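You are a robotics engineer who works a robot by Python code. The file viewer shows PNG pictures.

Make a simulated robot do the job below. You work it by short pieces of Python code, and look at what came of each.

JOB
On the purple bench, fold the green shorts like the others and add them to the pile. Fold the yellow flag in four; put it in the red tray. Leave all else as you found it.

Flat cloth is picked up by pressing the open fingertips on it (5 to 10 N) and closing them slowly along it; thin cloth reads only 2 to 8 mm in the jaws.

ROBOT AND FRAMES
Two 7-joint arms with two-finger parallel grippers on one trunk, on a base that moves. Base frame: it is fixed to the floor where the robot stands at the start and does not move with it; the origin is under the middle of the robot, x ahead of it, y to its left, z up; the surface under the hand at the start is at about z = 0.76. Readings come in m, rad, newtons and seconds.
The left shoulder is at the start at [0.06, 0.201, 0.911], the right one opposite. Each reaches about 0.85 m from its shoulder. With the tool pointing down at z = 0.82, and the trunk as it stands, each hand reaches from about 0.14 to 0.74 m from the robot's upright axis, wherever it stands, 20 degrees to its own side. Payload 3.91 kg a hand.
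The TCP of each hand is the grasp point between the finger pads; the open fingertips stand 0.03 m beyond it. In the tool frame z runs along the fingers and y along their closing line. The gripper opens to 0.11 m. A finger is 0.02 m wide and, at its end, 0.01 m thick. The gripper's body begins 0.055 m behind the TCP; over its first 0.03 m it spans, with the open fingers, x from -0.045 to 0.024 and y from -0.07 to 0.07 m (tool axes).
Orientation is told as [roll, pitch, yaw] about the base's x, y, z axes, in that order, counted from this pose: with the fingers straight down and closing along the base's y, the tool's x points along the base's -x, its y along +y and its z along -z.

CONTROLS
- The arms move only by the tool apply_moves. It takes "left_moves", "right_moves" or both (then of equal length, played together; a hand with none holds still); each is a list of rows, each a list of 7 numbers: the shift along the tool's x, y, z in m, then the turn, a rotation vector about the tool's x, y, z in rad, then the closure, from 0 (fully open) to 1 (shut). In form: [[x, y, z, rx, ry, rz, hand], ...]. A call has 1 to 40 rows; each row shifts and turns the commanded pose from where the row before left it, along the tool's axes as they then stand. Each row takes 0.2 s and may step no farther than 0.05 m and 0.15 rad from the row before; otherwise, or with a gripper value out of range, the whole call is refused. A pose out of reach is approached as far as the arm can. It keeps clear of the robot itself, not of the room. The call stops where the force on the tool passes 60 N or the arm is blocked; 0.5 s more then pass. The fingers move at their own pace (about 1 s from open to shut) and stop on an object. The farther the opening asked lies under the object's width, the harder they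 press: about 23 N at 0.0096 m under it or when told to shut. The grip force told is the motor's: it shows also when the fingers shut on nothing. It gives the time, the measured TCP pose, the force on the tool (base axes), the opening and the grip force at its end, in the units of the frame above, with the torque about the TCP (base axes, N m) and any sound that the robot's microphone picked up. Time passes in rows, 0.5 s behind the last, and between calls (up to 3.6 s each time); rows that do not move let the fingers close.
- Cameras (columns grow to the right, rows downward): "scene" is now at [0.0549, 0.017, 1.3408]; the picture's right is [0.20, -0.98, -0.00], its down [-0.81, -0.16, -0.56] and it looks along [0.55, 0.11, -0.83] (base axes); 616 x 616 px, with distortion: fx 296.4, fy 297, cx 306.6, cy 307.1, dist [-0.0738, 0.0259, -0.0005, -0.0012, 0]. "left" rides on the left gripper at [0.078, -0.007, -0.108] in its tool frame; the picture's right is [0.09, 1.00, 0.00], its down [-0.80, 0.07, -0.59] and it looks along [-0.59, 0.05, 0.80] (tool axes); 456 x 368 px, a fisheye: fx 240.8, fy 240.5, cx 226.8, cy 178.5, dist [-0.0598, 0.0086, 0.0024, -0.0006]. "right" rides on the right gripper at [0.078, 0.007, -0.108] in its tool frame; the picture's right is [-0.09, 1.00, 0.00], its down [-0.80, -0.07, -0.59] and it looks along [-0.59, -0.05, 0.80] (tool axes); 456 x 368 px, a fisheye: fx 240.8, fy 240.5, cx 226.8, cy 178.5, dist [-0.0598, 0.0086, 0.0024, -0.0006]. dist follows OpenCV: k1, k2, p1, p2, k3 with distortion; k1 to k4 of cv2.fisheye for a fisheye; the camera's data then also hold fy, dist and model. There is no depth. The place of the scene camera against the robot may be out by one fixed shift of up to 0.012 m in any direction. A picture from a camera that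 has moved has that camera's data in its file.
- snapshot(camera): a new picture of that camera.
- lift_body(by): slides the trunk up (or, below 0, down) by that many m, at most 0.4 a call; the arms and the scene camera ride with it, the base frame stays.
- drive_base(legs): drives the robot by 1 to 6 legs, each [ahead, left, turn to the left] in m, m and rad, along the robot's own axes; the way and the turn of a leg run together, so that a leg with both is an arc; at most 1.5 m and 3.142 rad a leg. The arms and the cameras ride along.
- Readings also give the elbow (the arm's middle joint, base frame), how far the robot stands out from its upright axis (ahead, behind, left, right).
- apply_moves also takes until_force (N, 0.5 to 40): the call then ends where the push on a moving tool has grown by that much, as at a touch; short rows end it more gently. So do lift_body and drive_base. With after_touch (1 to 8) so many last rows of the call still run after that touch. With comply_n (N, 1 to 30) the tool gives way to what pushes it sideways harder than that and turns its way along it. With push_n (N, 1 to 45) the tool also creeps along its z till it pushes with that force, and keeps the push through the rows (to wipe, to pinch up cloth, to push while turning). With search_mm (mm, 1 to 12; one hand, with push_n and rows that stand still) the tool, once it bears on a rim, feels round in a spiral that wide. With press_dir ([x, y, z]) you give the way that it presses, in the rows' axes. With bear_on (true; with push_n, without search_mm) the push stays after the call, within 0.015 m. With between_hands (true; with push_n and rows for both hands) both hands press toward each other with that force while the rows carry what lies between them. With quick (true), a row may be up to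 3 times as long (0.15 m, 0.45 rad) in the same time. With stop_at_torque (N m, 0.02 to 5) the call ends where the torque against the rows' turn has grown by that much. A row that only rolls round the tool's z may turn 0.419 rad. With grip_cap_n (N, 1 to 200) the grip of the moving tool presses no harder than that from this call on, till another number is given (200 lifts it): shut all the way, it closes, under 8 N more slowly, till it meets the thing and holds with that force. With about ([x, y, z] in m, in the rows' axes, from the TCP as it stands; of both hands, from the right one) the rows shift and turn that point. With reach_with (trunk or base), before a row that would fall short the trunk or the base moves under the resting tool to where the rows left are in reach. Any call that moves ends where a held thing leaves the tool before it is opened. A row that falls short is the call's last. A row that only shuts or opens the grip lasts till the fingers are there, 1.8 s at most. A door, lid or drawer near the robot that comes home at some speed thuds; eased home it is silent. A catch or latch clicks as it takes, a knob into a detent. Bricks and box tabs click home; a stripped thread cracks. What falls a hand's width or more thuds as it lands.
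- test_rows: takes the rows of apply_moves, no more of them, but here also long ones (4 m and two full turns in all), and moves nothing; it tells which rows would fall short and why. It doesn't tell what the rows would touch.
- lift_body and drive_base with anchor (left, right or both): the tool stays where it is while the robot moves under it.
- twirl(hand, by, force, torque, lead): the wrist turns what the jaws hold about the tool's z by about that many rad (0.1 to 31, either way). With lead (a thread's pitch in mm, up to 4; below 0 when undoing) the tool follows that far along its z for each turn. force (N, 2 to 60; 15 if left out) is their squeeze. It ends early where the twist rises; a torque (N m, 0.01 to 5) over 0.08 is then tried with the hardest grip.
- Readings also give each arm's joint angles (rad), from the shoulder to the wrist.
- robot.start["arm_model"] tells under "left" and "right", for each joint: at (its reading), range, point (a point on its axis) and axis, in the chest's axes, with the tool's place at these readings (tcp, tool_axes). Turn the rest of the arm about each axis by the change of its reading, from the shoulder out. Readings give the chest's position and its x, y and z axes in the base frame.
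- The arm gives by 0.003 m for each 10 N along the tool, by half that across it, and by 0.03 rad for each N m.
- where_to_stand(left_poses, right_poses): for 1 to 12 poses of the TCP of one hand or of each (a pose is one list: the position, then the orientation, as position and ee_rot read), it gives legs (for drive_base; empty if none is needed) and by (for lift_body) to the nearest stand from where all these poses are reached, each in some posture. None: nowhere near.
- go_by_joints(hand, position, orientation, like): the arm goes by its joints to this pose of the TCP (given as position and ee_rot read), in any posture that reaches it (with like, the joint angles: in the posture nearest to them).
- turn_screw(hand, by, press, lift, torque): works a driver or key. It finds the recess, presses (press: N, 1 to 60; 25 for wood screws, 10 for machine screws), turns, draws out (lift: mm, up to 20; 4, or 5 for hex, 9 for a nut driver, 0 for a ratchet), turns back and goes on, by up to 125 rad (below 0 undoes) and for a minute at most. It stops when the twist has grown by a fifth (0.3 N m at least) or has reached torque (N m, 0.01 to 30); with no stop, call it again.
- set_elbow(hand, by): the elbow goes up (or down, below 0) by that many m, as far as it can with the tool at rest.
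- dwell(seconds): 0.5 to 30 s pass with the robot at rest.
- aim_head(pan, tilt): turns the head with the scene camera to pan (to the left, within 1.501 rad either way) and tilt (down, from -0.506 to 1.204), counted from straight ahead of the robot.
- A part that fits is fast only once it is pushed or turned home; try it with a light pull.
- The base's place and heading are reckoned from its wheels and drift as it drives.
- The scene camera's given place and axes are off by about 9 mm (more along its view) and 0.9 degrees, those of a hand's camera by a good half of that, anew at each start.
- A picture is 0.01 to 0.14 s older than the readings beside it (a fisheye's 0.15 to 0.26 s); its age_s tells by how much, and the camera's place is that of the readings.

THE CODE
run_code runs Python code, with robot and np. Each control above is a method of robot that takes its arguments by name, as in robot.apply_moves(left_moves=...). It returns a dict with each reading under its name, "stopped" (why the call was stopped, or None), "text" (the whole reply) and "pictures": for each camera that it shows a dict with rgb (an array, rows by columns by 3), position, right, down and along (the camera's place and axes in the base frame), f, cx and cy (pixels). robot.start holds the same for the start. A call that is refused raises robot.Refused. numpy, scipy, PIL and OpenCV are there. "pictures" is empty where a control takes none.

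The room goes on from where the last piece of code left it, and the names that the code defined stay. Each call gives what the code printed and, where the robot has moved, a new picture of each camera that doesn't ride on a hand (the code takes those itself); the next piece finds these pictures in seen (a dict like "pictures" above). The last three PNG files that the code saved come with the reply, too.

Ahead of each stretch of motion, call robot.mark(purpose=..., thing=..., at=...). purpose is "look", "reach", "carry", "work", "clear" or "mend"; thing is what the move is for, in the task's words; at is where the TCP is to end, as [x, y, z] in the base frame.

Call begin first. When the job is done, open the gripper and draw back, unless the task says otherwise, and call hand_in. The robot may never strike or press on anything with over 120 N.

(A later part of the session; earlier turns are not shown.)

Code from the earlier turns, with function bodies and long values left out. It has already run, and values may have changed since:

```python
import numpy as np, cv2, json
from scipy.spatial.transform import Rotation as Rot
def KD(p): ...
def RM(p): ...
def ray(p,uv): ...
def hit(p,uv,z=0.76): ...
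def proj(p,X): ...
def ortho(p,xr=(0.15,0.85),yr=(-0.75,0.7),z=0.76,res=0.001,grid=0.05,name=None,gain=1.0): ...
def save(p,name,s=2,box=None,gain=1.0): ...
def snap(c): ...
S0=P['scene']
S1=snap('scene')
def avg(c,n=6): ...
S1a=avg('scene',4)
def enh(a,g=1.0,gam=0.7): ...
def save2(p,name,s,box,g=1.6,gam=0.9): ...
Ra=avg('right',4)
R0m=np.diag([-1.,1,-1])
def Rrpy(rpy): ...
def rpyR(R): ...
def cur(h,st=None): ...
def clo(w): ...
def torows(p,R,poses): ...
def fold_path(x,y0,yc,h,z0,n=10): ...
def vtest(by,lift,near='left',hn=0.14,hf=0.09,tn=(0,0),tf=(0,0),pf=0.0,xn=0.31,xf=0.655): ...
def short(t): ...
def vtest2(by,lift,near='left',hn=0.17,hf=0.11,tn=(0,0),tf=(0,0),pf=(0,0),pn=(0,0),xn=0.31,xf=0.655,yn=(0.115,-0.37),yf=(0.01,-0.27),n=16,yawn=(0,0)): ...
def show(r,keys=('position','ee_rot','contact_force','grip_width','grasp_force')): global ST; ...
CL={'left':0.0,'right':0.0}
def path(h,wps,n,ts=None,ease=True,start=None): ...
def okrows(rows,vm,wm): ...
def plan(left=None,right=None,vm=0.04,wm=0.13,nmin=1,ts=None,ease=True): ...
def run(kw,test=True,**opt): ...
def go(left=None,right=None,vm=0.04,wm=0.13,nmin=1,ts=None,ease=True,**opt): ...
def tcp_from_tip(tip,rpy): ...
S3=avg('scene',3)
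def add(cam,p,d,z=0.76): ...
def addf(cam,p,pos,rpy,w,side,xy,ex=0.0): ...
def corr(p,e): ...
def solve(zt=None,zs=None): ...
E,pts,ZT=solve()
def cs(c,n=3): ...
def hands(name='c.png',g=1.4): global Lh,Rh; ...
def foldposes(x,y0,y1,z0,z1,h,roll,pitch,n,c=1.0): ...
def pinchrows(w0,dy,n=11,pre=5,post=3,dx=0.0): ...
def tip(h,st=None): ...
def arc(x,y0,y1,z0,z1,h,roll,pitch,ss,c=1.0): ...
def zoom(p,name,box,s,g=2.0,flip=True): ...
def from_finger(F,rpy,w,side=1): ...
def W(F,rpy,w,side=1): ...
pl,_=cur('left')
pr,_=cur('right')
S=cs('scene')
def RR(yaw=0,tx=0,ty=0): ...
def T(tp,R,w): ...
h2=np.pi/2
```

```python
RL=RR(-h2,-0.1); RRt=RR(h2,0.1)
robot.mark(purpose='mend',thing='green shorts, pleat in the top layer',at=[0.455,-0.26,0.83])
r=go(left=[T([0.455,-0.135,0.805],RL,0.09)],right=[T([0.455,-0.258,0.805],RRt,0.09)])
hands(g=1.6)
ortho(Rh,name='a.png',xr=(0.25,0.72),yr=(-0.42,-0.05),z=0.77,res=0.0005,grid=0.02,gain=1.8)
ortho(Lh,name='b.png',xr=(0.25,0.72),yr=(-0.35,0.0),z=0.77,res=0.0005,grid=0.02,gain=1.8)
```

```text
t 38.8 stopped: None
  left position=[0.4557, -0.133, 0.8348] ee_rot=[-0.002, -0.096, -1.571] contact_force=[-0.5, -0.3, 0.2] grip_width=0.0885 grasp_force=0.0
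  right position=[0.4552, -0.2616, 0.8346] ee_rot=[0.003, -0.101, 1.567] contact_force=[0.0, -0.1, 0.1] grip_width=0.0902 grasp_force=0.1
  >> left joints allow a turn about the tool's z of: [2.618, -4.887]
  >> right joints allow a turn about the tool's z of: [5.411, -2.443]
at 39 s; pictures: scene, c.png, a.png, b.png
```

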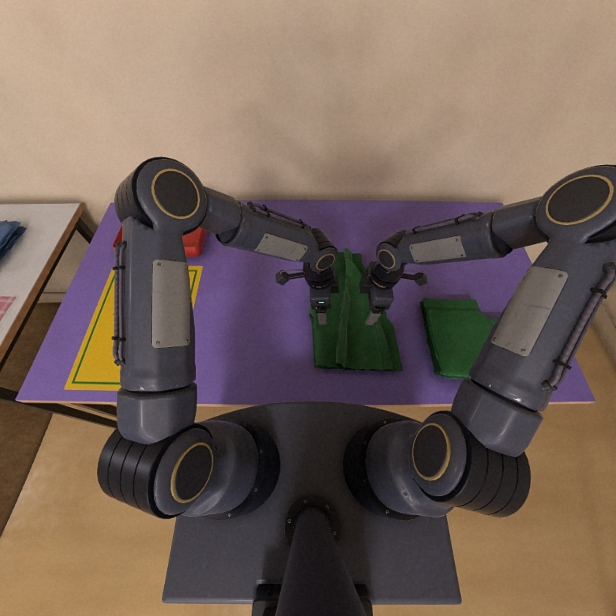

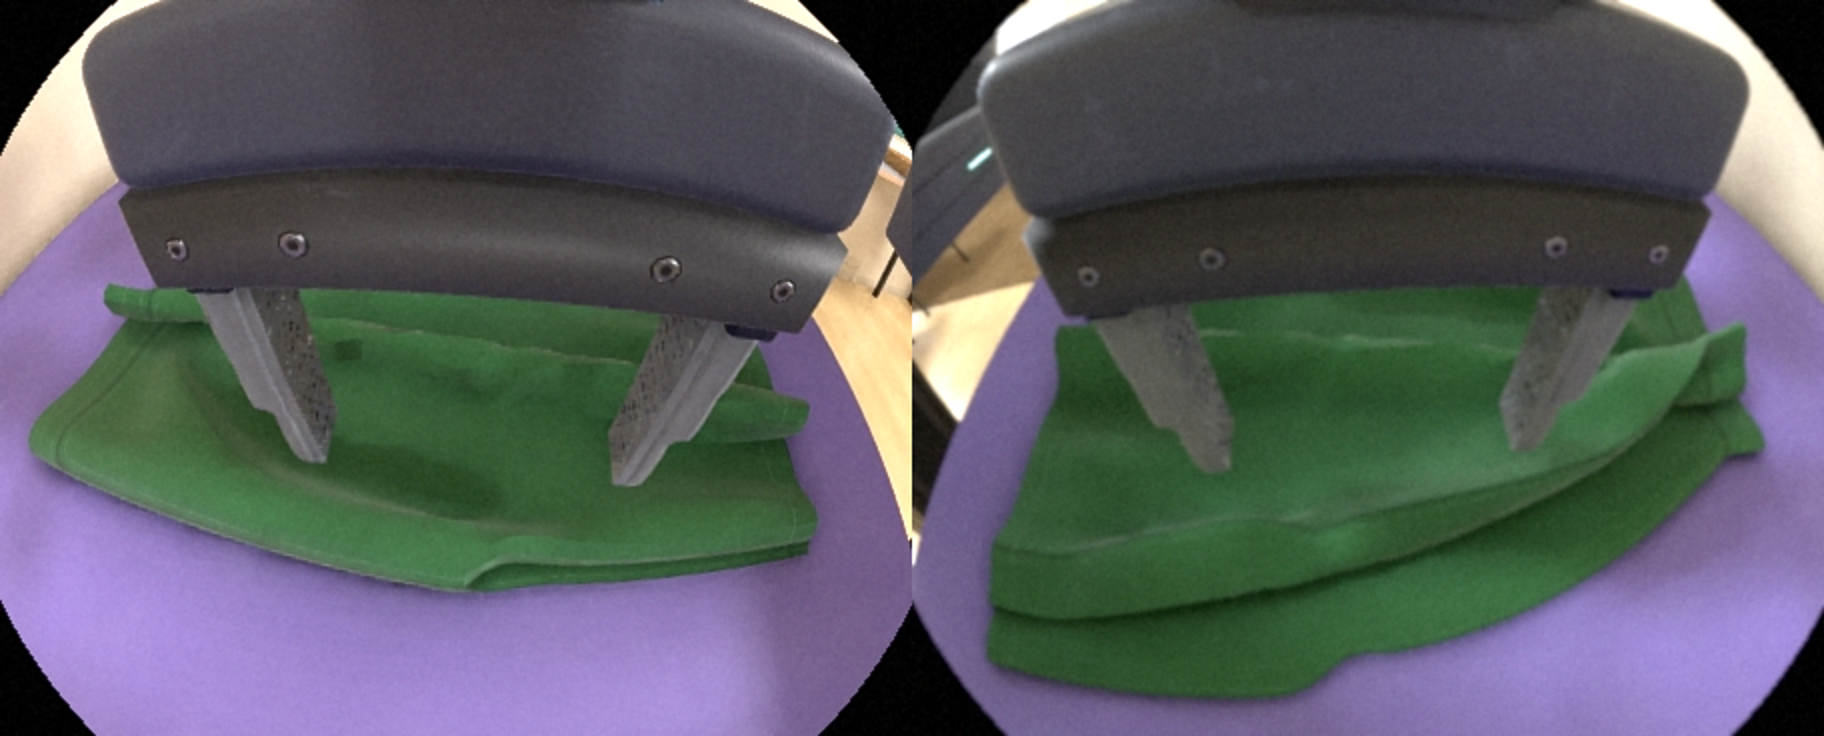

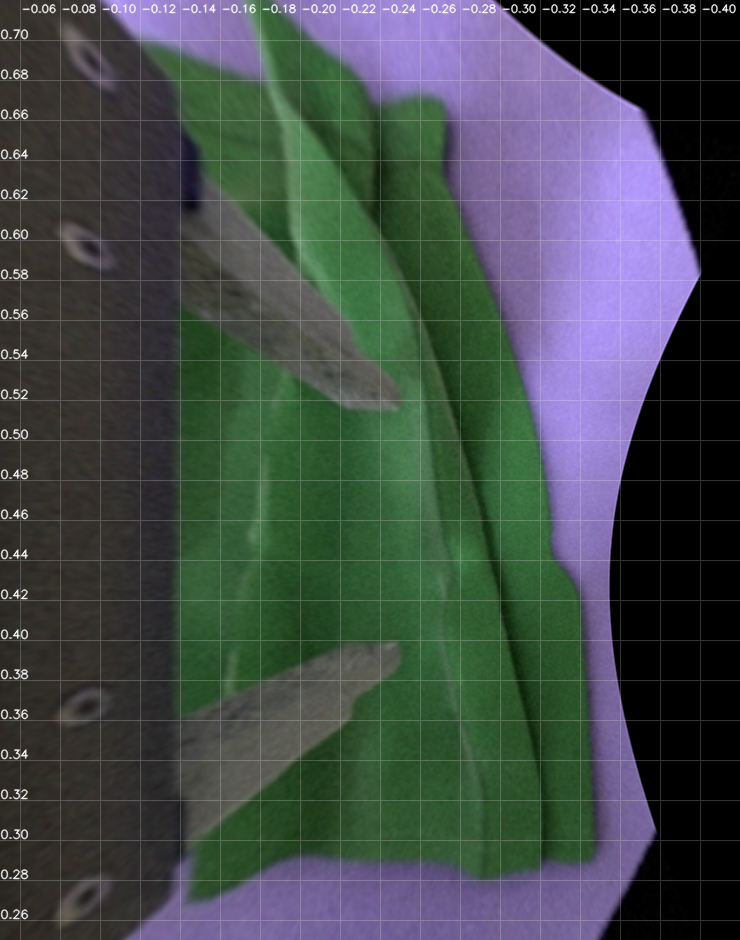

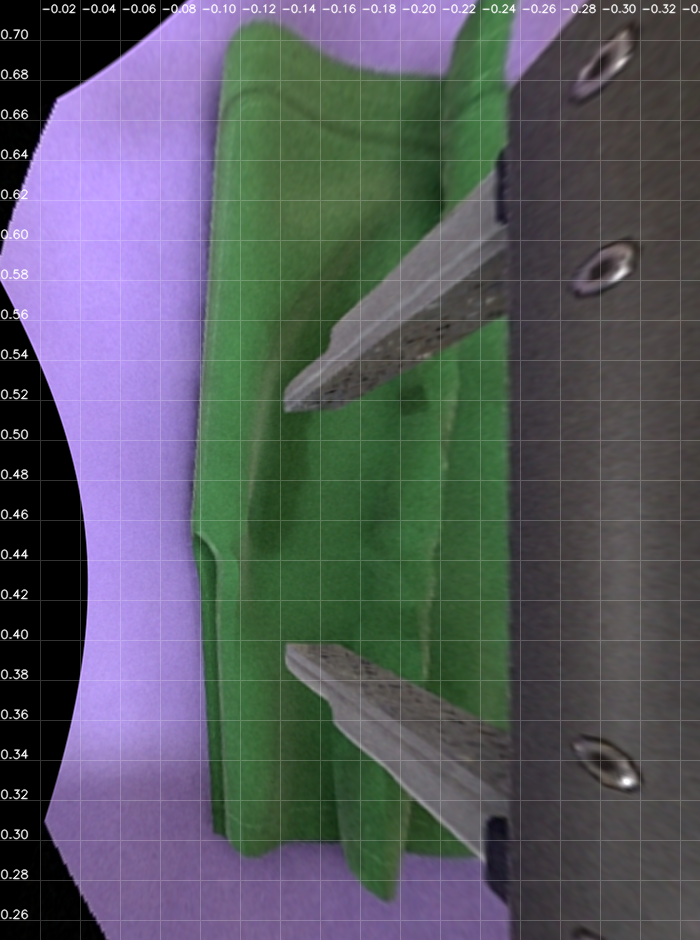

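```python
r=go(left=[T([0.455,-0.137,0.762],RL,0.09)],right=[T([0.455,-0.256,0.762],RRt,0.09)],vm=0.008,ease=False,until_force=3)
hands(g=1.6)
```

```text
t 41.2 stopped: stopped in row 6 (left hand): the force on the tool changed by as much as was asked; the commanded pose now lies on the row's line, as far along as the tool got
  left position=[0.4544, -0.134, 0.7966] ee_rot=[0.0, -0.099, -1.567] contact_force=[-0.1, -1.1, 1.5] grip_width=0.0885 grasp_force=0.1
  right position=[0.4549, -0.2592, 0.7965] ee_rot=[0.0, -0.098, 1.571] contact_force=[0.1, 0.1, 1.1] grip_width=0.0902 grasp_force=0.0
  >> left joints allow a turn about the tool's z of: [2.618, -4.887]
  >> right joints allow a turn about the tool's z of: [5.411, -2.443]
  >> stopped in row 6 (left hand): the force on the tool changed by as much as was asked; the commanded pose now lies on the row's line, as far along as the tool got
at 41 s; pictures: scene, c.png
```

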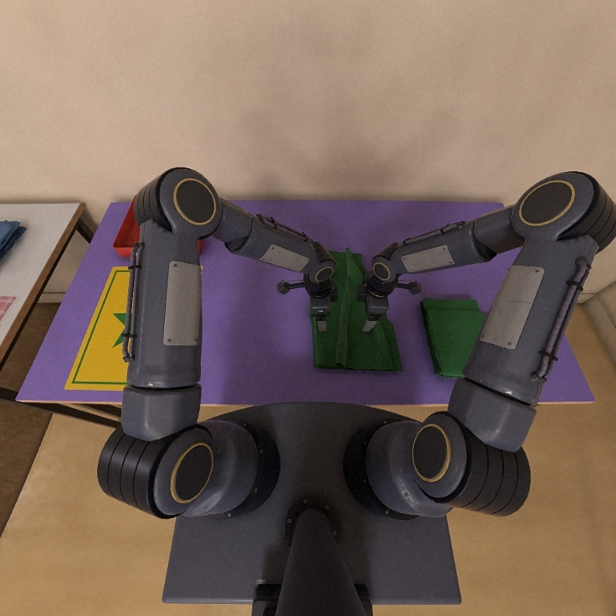

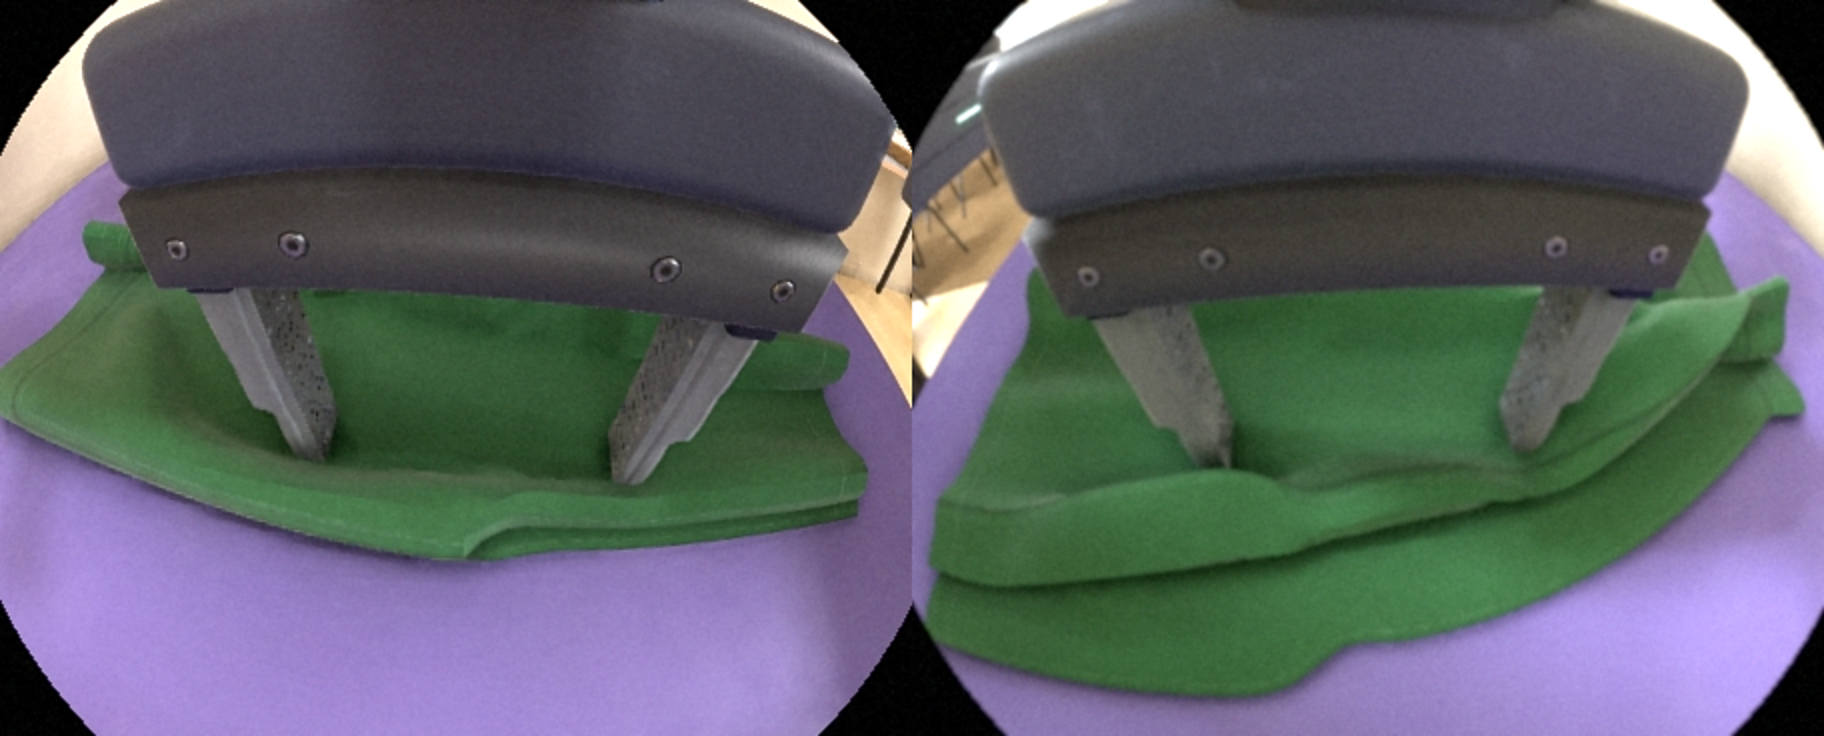

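```python
c=CL['left']
r=run(dict(left_moves=[[0,0,0,0,0,0,c]]*4),test=False,push_n=5,bear_on=True)
pr,Rr=cur('right')
kw=plan(right=[(pr+[0,-0.045,0],Rr,0.09)],nmin=9)
r=run(kw,test=False,push_n=2)
hands(g=1.6)
S=cs('scene'); ortho(S,name='a.png',xr=(0.2,0.8),yr=(-0.5,0.1),z=0.77,res=0.0006,grid=0.05,gain=1.8)
```

```text
t 42.1 stopped: None
  left position=[0.4546, -0.1342, 0.7958] ee_rot=[-0.002, -0.099, -1.567] contact_force=[-0.3, -0.5, 4.6] grip_width=0.0885 grasp_force=0.0
  right position=[0.4549, -0.2593, 0.7966] ee_rot=[0.0, -0.098, 1.571] contact_force=[0.0, 0.2, 0.8] grip_width=0.0902 grasp_force=0.0
  >> left joints allow a turn about the tool's z of: [2.618, -4.887]
t 44.4 stopped: None
  left position=[0.4545, -0.1345, 0.7958] ee_rot=[-0.002, -0.099, -1.569] contact_force=[-0.5, -0.9, 4.6] grip_width=0.0885 grasp_force=0.0
  right position=[0.455, -0.3034, 0.7955] ee_rot=[0.002, -0.101, 1.571] contact_force=[0.1, 2.1, 3.2] grip_width=0.0902 grasp_force=0.1
  >> right joints allow a turn about the tool's z of: [5.585, -2.269]
at 45 s; pictures: scene, c.png, a.png
```

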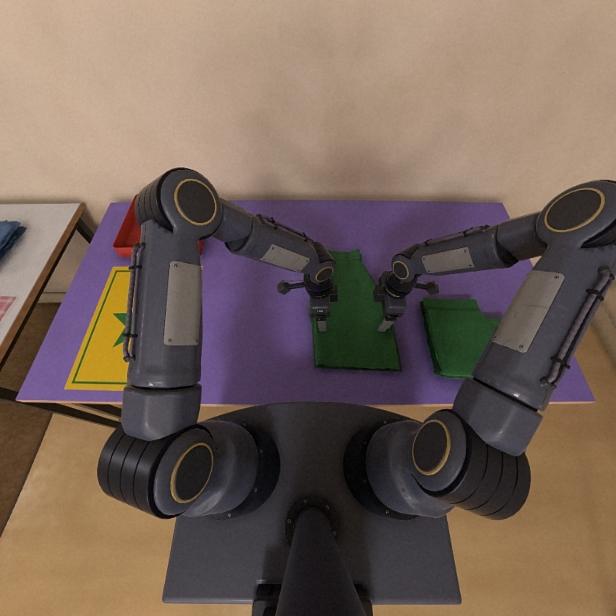

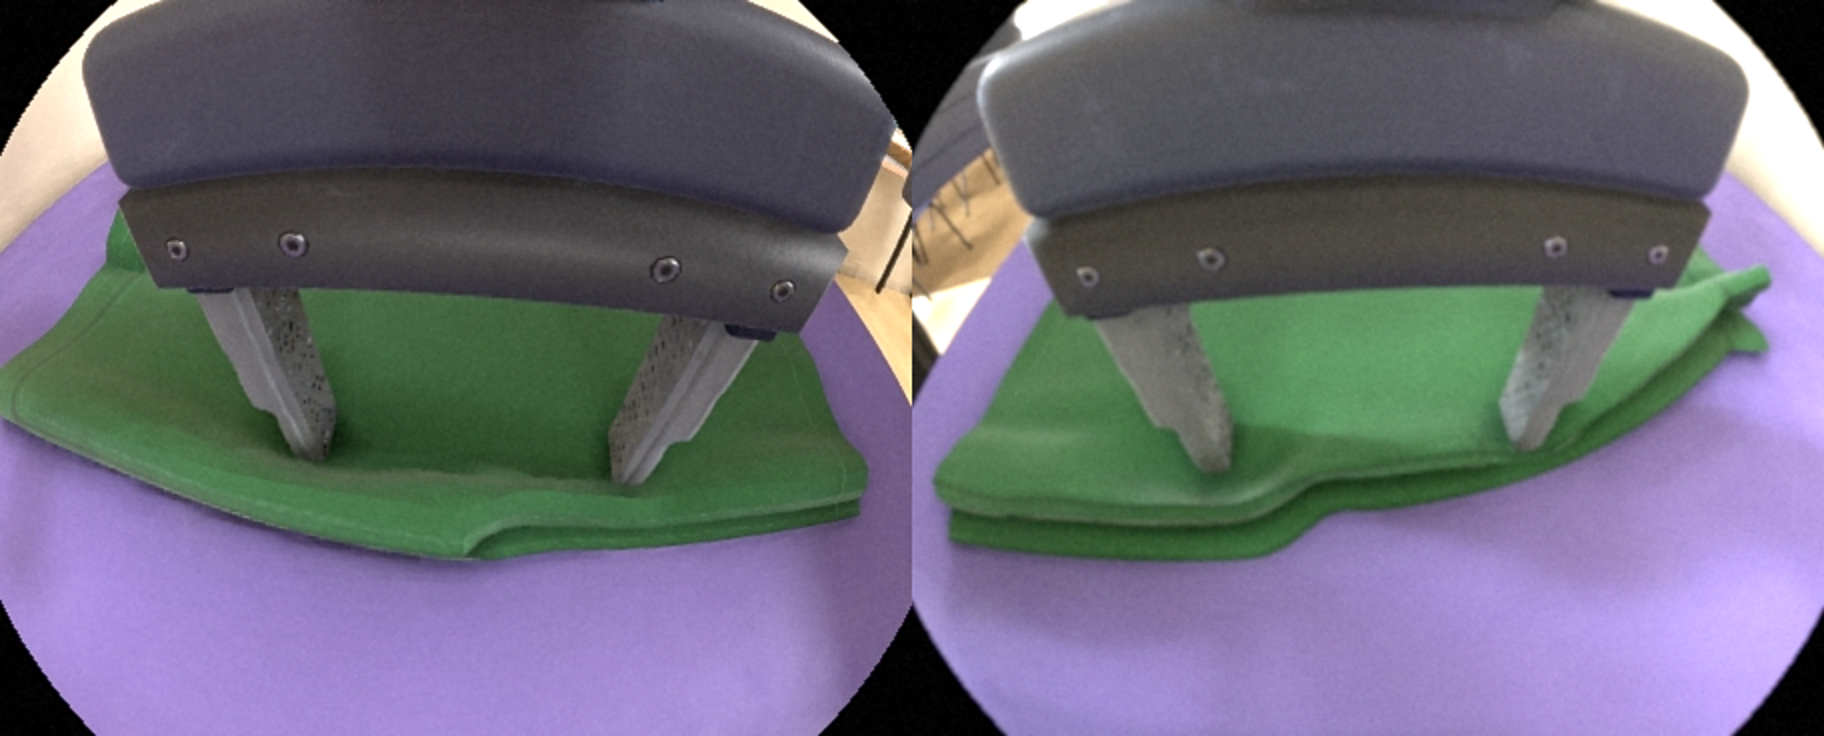

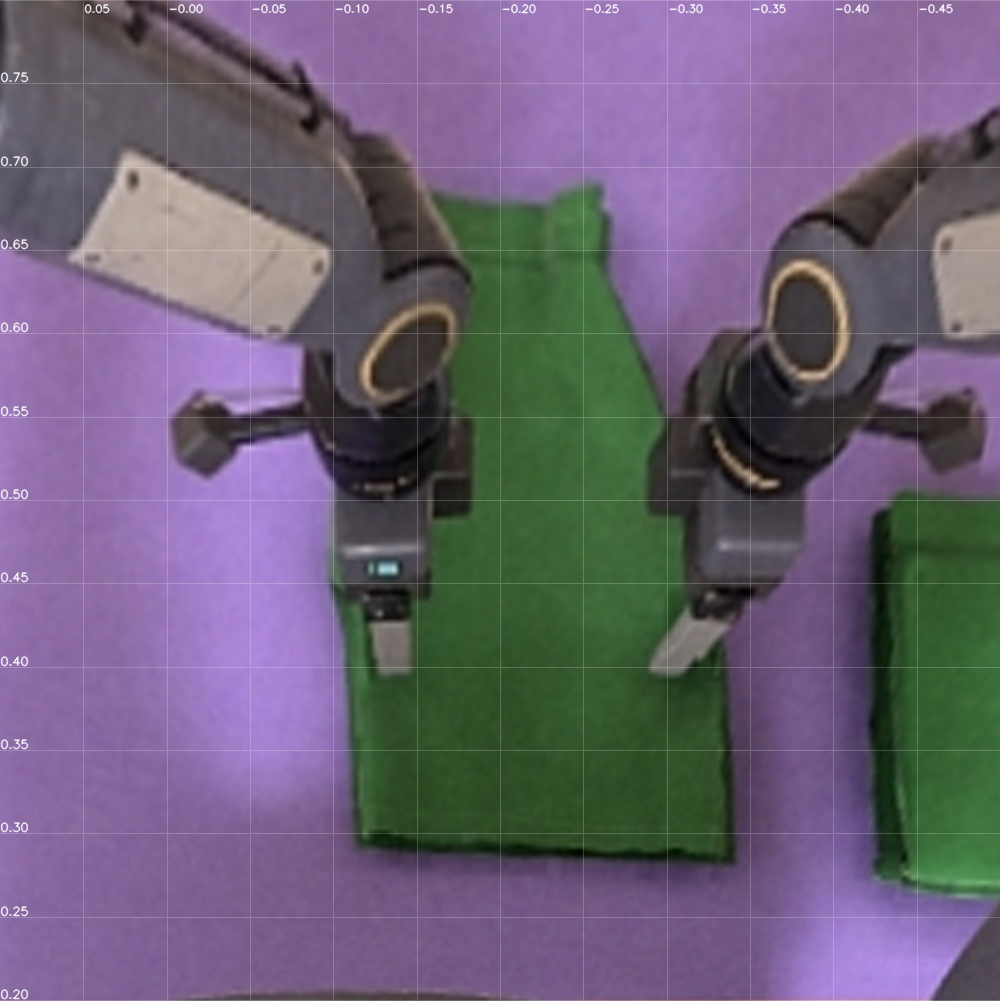

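```python
zoom(Rh,'a.png',(340,100,456,240),7,g=2.2)
ortho(Rh,name='b.png',xr=(0.25,0.72),yr=(-0.42,-0.15),z=0.768,res=0.0005,grid=0.02,gain=1.8)
# pile height: triangulate the top waistband corners from scene (S0,S1a,S3) and right hand camera (Ra)
def tri(lst):
    A=np.zeros((3,3));b=np.zeros(3)
    for p,uv in lst:
        d=ray(p,uv)[0]; M=np.eye(3)-np.outer(d,d); A+=M; b+=M@np.array(p['position'])
    X=np.linalg.solve(A,b); return X.round(4),[np.round(proj(p,X)[0]-uv,1).tolist() for p,uv in lst]
cS0,cS1,cS3,cRa=corr(S0,E['scene']),corr(S1a,E['scene']),corr(S3,E['scene']),corr(Ra,E['right'])
print('far-left top',tri([(cS0,np.array([516+205/8-.5,305+112/8-.5])),(cS1,np.array([285+97/8-.5,205+352/8-.5])),(cS3,proj(cS3,[0.486,-0.422,0.80])[0]),(cRa,np.array([298/6-.5,60+888/6-.5]))]))
print('far-right top',tri([(cS0,np.array([516+778/8-.5,305+210/8-.5])),(cS1,np.array([285+422/8-.5,205+160/8-.5])),(cS3,proj(cS3,[0.482,-0.576,0.80])[0]),(cRa,np.array([52/6-.5,60+877/6-.5]))]))
print('hem corner top',tri([(cS1,np.array([285+685/8-.5,205+151/8-.5])),(cS3,proj(cS3,[0.424,-0.653,0.80])[0])]))
```

```text
far-left top (array([ 0.4858, -0.424 ,  0.7992]), [[-0.4, 0.0], [-0.2, 0.6], [0.6, 0.2], [-0.1, 0.9]])
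far-right top (array([ 0.4832, -0.5774,  0.7993]), [[-0.7, 0.6], [-0.0, 0.1], [0.2, -0.2], [-0.1, 0.5]])
hem corner top (array([ 0.4265, -0.6571,  0.7949]), [[-0.1, -0.0], [0.1, 0.1]])
at 45 s; pictures: a.png, b.png
```

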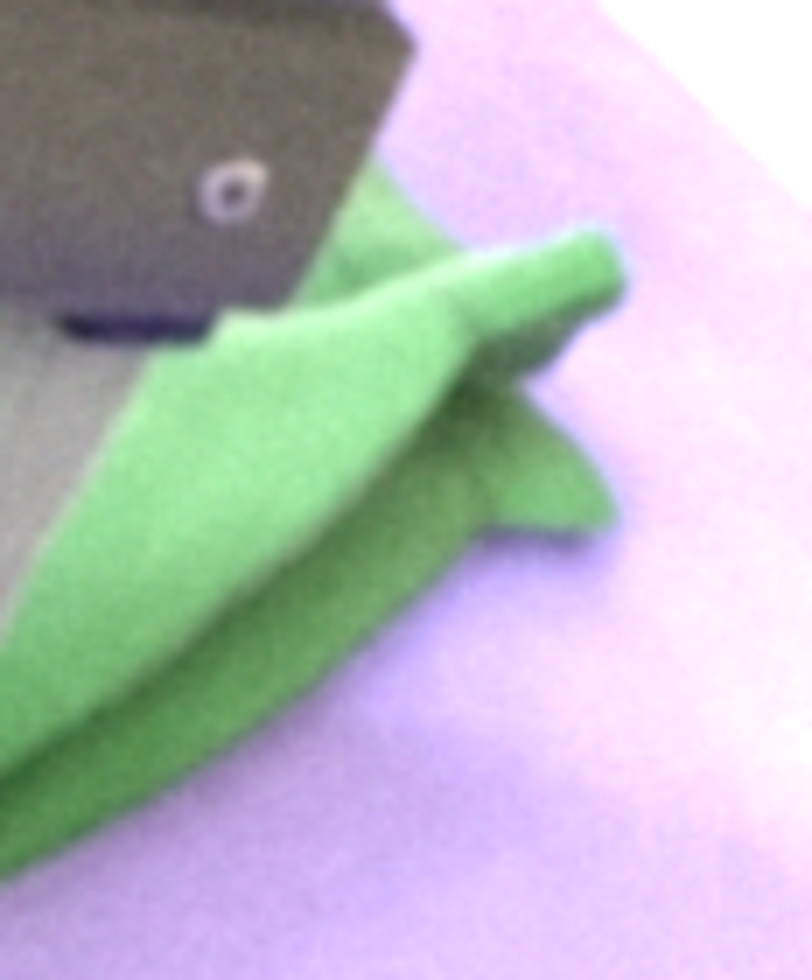

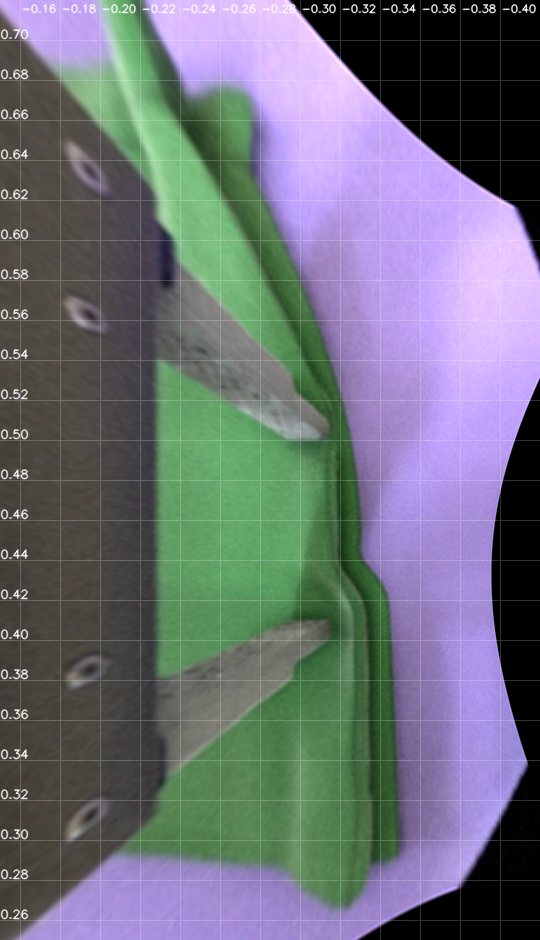

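```python
robot.mark(purpose='reach',thing='green shorts, at the cross fold',at=[0.455,-0.284,0.796])
r=go(right=[T([0.455,-0.299,0.778],RRt,0.09),T([0.455,-0.281,0.778],RRt,0.09),T([0.455,-0.280,0.767],RRt,0.09)],nmin=6)
r=run(dict(left_moves=pinchrows(0.09,0,n=16,pre=5),right_moves=pinchrows(0.09,0,n=16,pre=5)),test=False,push_n=7)
hands(g=1.8)
ortho(corr(S1a,E['scene']),name='a.png',xr=(-1.0,0.4),yr=(-1.6,0.2),z=0.0,res=0.002,grid=0.2)
```

```text
t 46.1 stopped: None
  left position=[0.4545, -0.1343, 0.7959] ee_rot=[-0.002, -0.099, -1.569] contact_force=[-0.3, -0.6, 4.2] grip_width=0.0885 grasp_force=0.0
  right position=[0.4554, -0.2835, 0.796] ee_rot=[0.0, -0.098, 1.571] contact_force=[-0.6, -0.8, 2.1] grip_width=0.0902 grasp_force=0.0
  >> right joints allow a turn about the tool's z of: [5.411, -2.269]
t 52.6 stopped: None
  left position=[0.4552, -0.1349, 0.7959] ee_rot=[0.005, -0.11, -1.571] contact_force=[0.5, -2.5, 6.2] grip_width=0.008 grasp_force=19.9
  right position=[0.456, -0.2822, 0.7957] ee_rot=[-0.007, -0.103, 1.578] contact_force=[0.7, 2.6, 7.6] grip_width=0.0088 grasp_force=17.4
  >> left joints allow a turn about the tool's z of: [2.618, -4.887]
  >> right joints allow a turn about the tool's z of: [5.411, -2.269]
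at 53 s; pictures: scene, c.png, a.png
```

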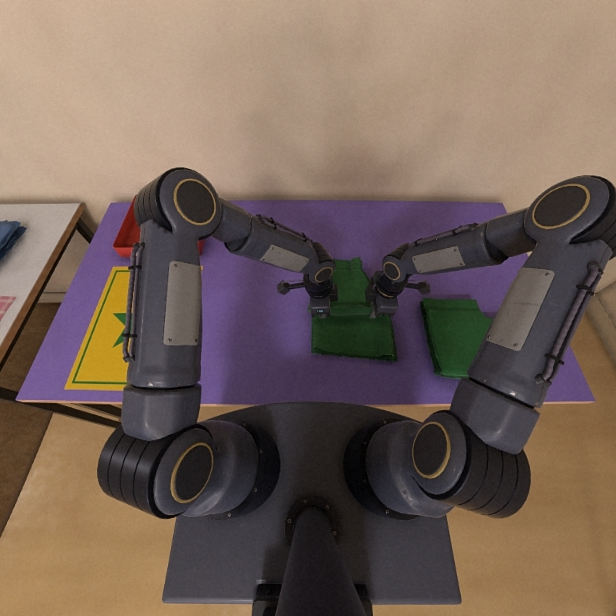

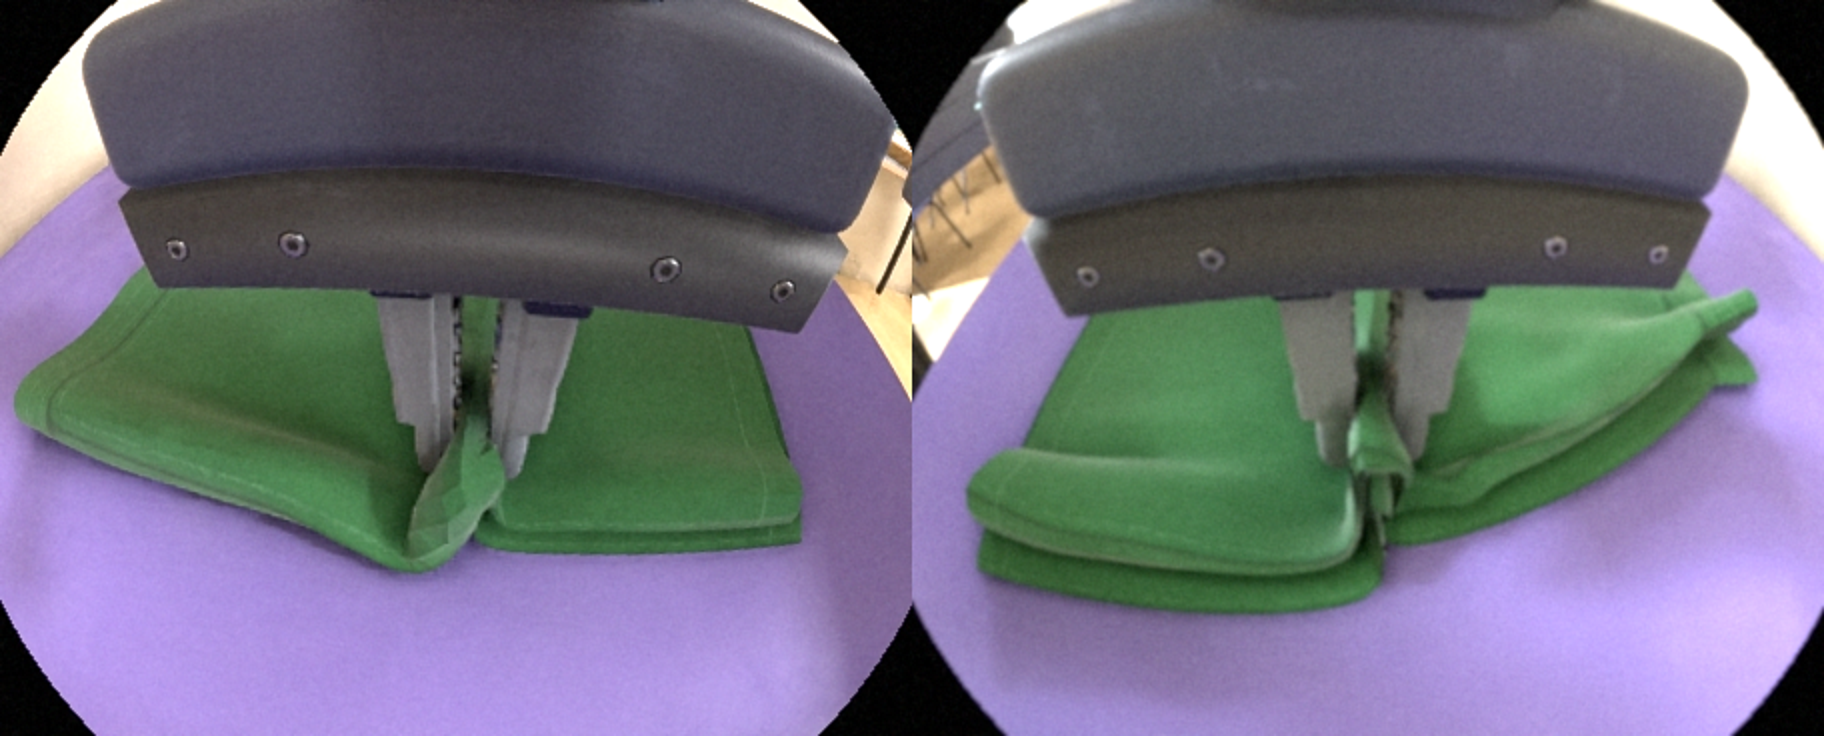

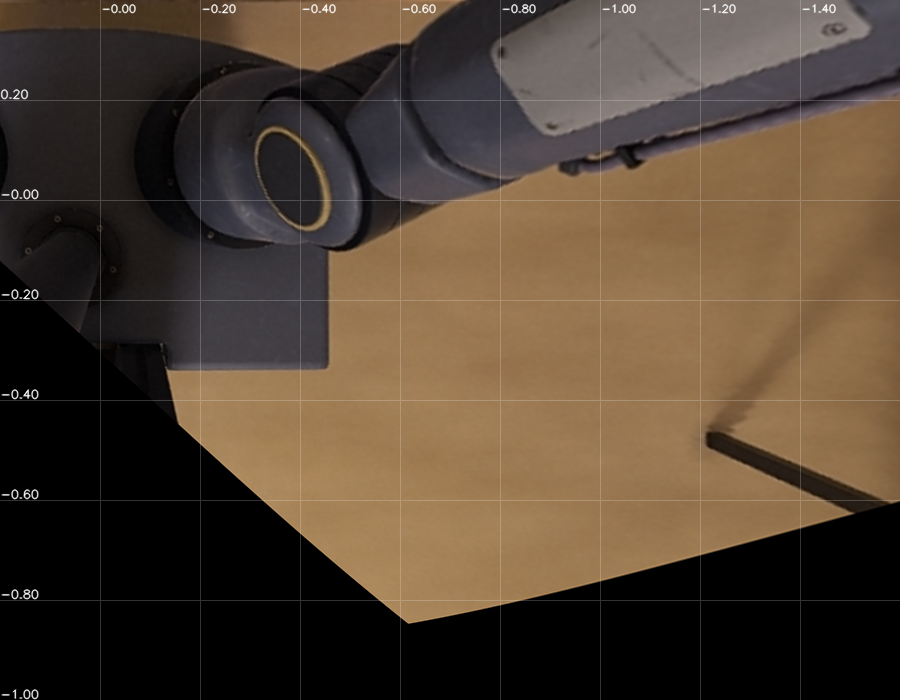

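```python
RL=RR(-h2,-0.1); RRt=RR(h2,0.1)
YL,YR=-0.138,-0.279
def laydown(dy,off,tilt=-0.9,xe=0.29,ze=0.815,n=12,Hs=0.20,k=1.2):
    Lp=[];Rp=[]
    for s in np.linspace(0,1,n+1):
        H=Hs*(1-s); ty=tilt*s
        for lst,y,yaw,tx in ((Lp,YL,-h2,-0.1),(Rp,YR,h2,0.1)):
            p,R,_=T(np.array([xe+k*H,y+dy,ze+H])-off,RR(yaw,tx,ty),0); lst.append((p,R,1.0))
    return Lp,Rp
for bx in (-0.08,-0.12,-0.16,-0.2):
    Lp,Rp=laydown(-0.32,np.array([bx,-0.42,0]))
    print(bx,short(robot.test_rows(left_moves=torows(*cur('left'),Lp),right_moves=torows(*cur('right'),Rp))))
robot.mark(purpose='carry',thing='green shorts, to the pile',at=[0.29,-0.53,0.835])
r=go(left=[T([0.455,YL,0.85],RL,0)],right=[T([0.455,YR,0.85],RRt,0)],vm=0.018)
hands(g=1.8)
```

```text
-0.08 {'r': ('13', 'the arm would meet the robot', '0.004')}
-0.12 {}
-0.16 {'l': ('1', 'joint 4 at its end (1 is at ', '0.013'), 'r': ('1', 'joint 4 at its end (1 is at ', '0.011')}
-0.2 {'l': ('1, 2', 'joint 4 at its end (1 is at ', '0.061'), 'r': ('1, 2', 'joint 4 at its end (1 is at ', '0.054')}
t 54.3 stopped: None
  left position=[0.4545, -0.1348, 0.8771] ee_rot=[-0.005, -0.092, -1.569] contact_force=[-0.1, -1.6, -0.6] grip_width=0.0075 grasp_force=18.8
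  right position=[0.4544, -0.2825, 0.8771] ee_rot=[0.005, -0.096, 1.567] contact_force=[0.0, 1.5, -0.6] grip_width=0.008 grasp_force=16.4
  >> left joints allow a turn about the tool's z of: [2.618, -4.887]
  >> right joints allow a turn about the tool's z of: [5.411, -2.269]
at 54 s; pictures: scene, c.png
```

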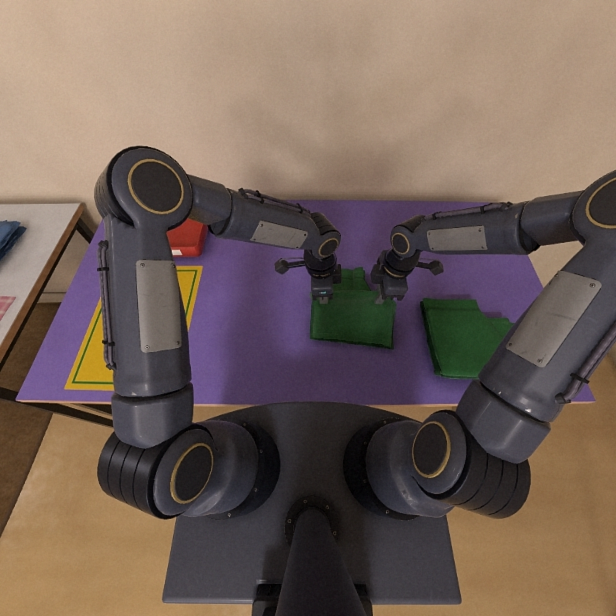

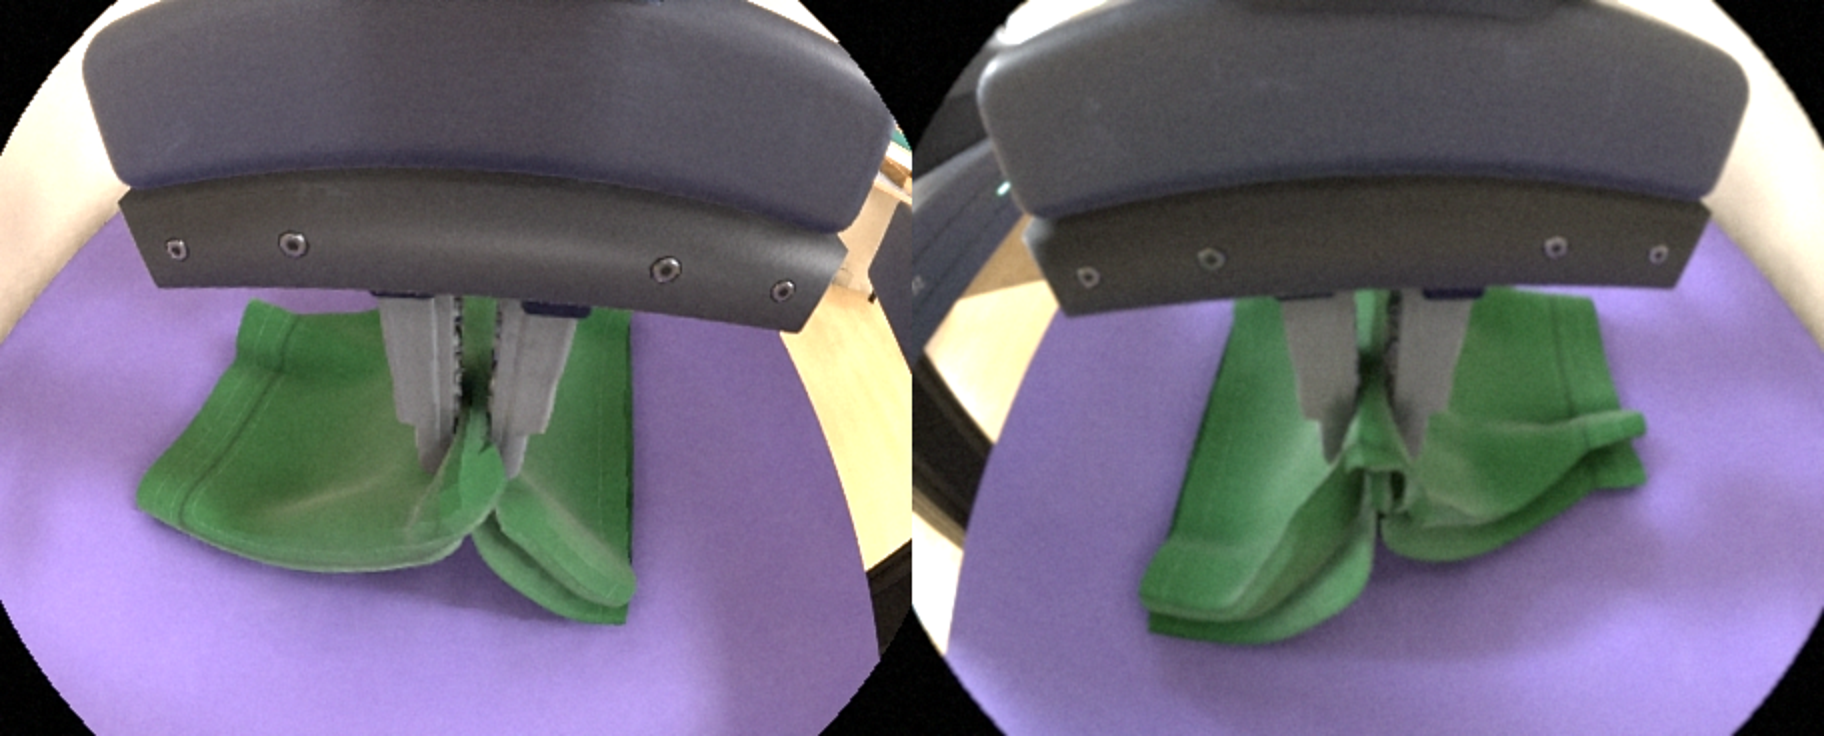

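```python
YL,YR=-0.139,-0.278
for by in (-0.32,-0.37):
    Lp,Rp=laydown(-0.32,np.array([-0.12,by,0]))
    print(by,short(robot.test_rows(left_moves=torows(*cur('left'),Lp),right_moves=torows(*cur('right'),Rp))))
r=go(left=[T([0.46,YL,0.955],RL,0),T([0.54,YL+0.02,1.01],RL,0),T([0.64,YL+0.05,1.015],RL,0)],right=[T([0.46,YR,0.955],RRt,0),T([0.54,YR+0.02,1.01],RRt,0),T([0.64,YR+0.05,1.015],RRt,0)],vm=0.024)
hands(g=1.8)
```

```text
-0.32 {}
-0.37 {}
t 58.9 stopped: None
  left position=[0.6402, -0.0859, 1.045] ee_rot=[0.004, -0.099, -1.571] contact_force=[-0.5, -0.2, -0.7] grip_width=0.0075 grasp_force=18.4
  right position=[0.6396, -0.2302, 1.0442] ee_rot=[-0.002, -0.098, 1.567] contact_force=[-0.1, 0.1, -0.6] grip_width=0.008 grasp_force=15.7
  >> left joints allow a turn about the tool's z of: [1.92, -4.189]
  >> right joints allow a turn about the tool's z of: [4.538, -1.92]
at 61 s; pictures: scene, c.png
```

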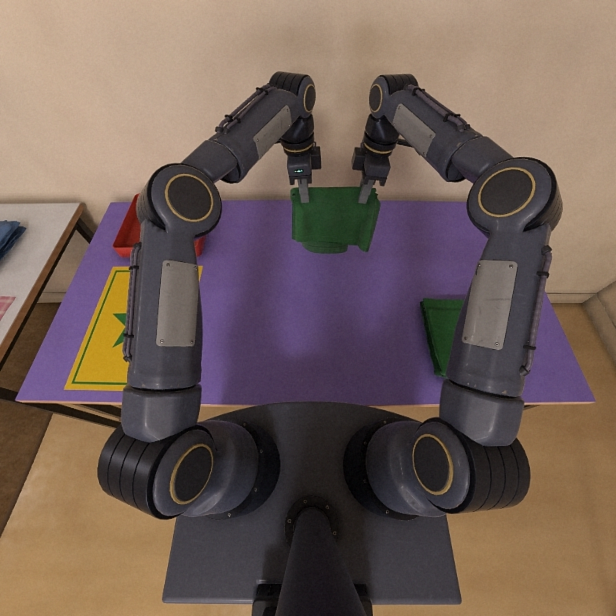

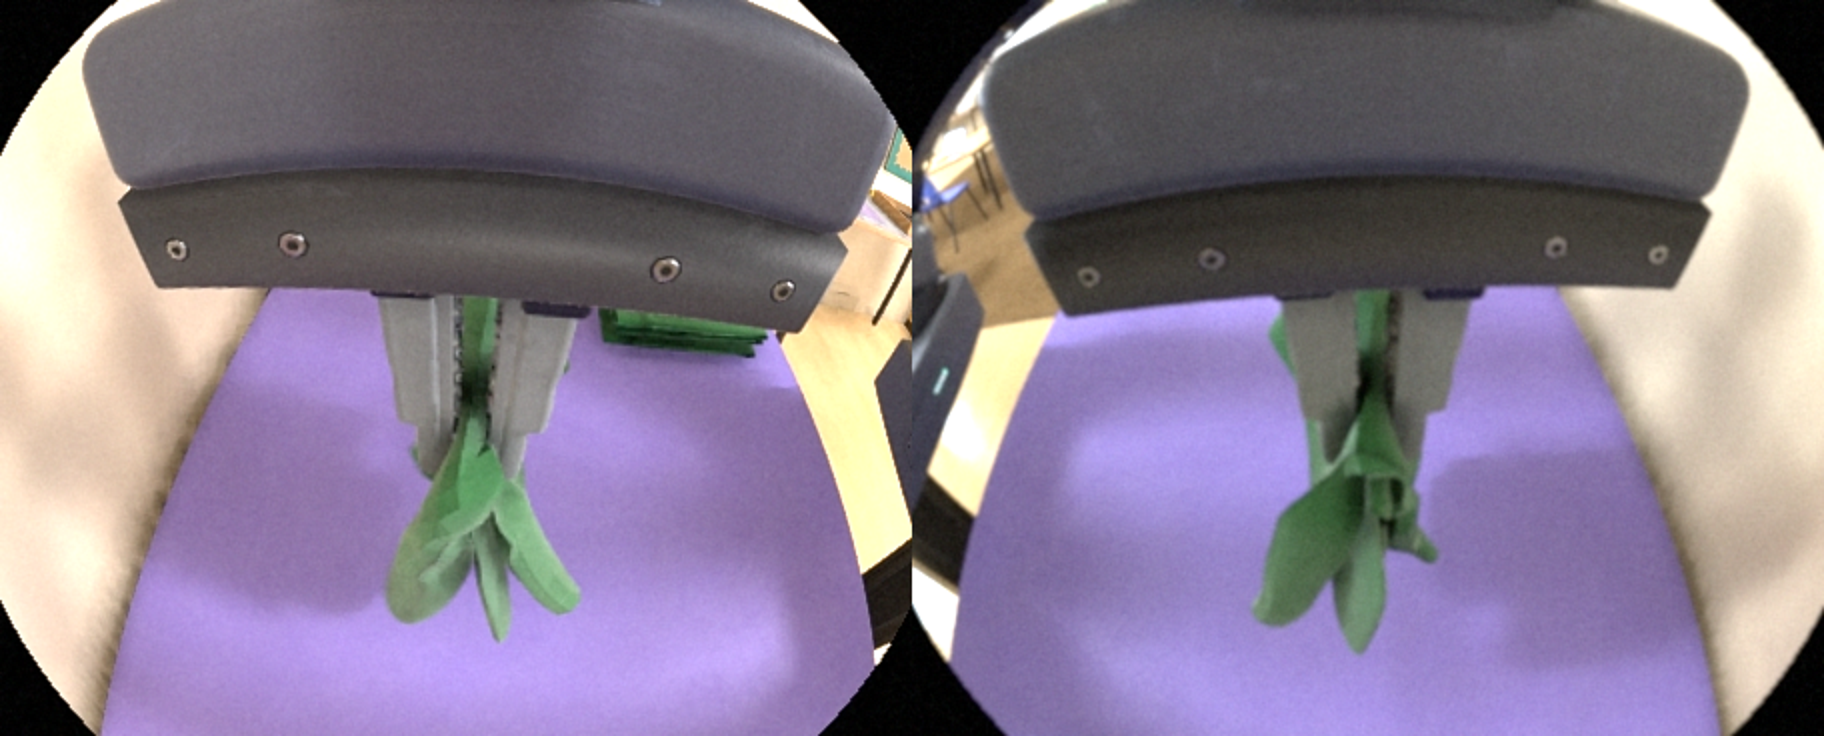

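```python
r=robot.drive_base(legs=[[-0.118,-0.37,0]]); show(r); print(r['robot x, y, heading'])
hands(g=1.8)
S=cs('scene'); ortho(S,name='a.png',xr=(0.15,0.75),yr=(-0.9,-0.25),z=0.799,res=0.0006,grid=0.05,gain=1.8)
ortho(Lh,name='b.png',xr=(0.2,0.7),yr=(-0.7,-0.3),z=0.799,res=0.0005,grid=0.02,gain=1.8)
```

```text
t 63.6 stopped: None
  left position=[0.5235, -0.4455, 1.0447] ee_rot=[0.004, -0.1, -1.566] contact_force=[-0.4, -0.2, -0.7] grip_width=0.0075 grasp_force=18.7
  right position=[0.5237, -0.5899, 1.0445] ee_rot=[-0.004, -0.098, 1.571] contact_force=[-0.2, 0.0, -0.5] grip_width=0.008 grasp_force=16.3
[-0.1168, -0.4644, 0.009]
at 65 s; pictures: scene, c.png, a.png, b.png
```

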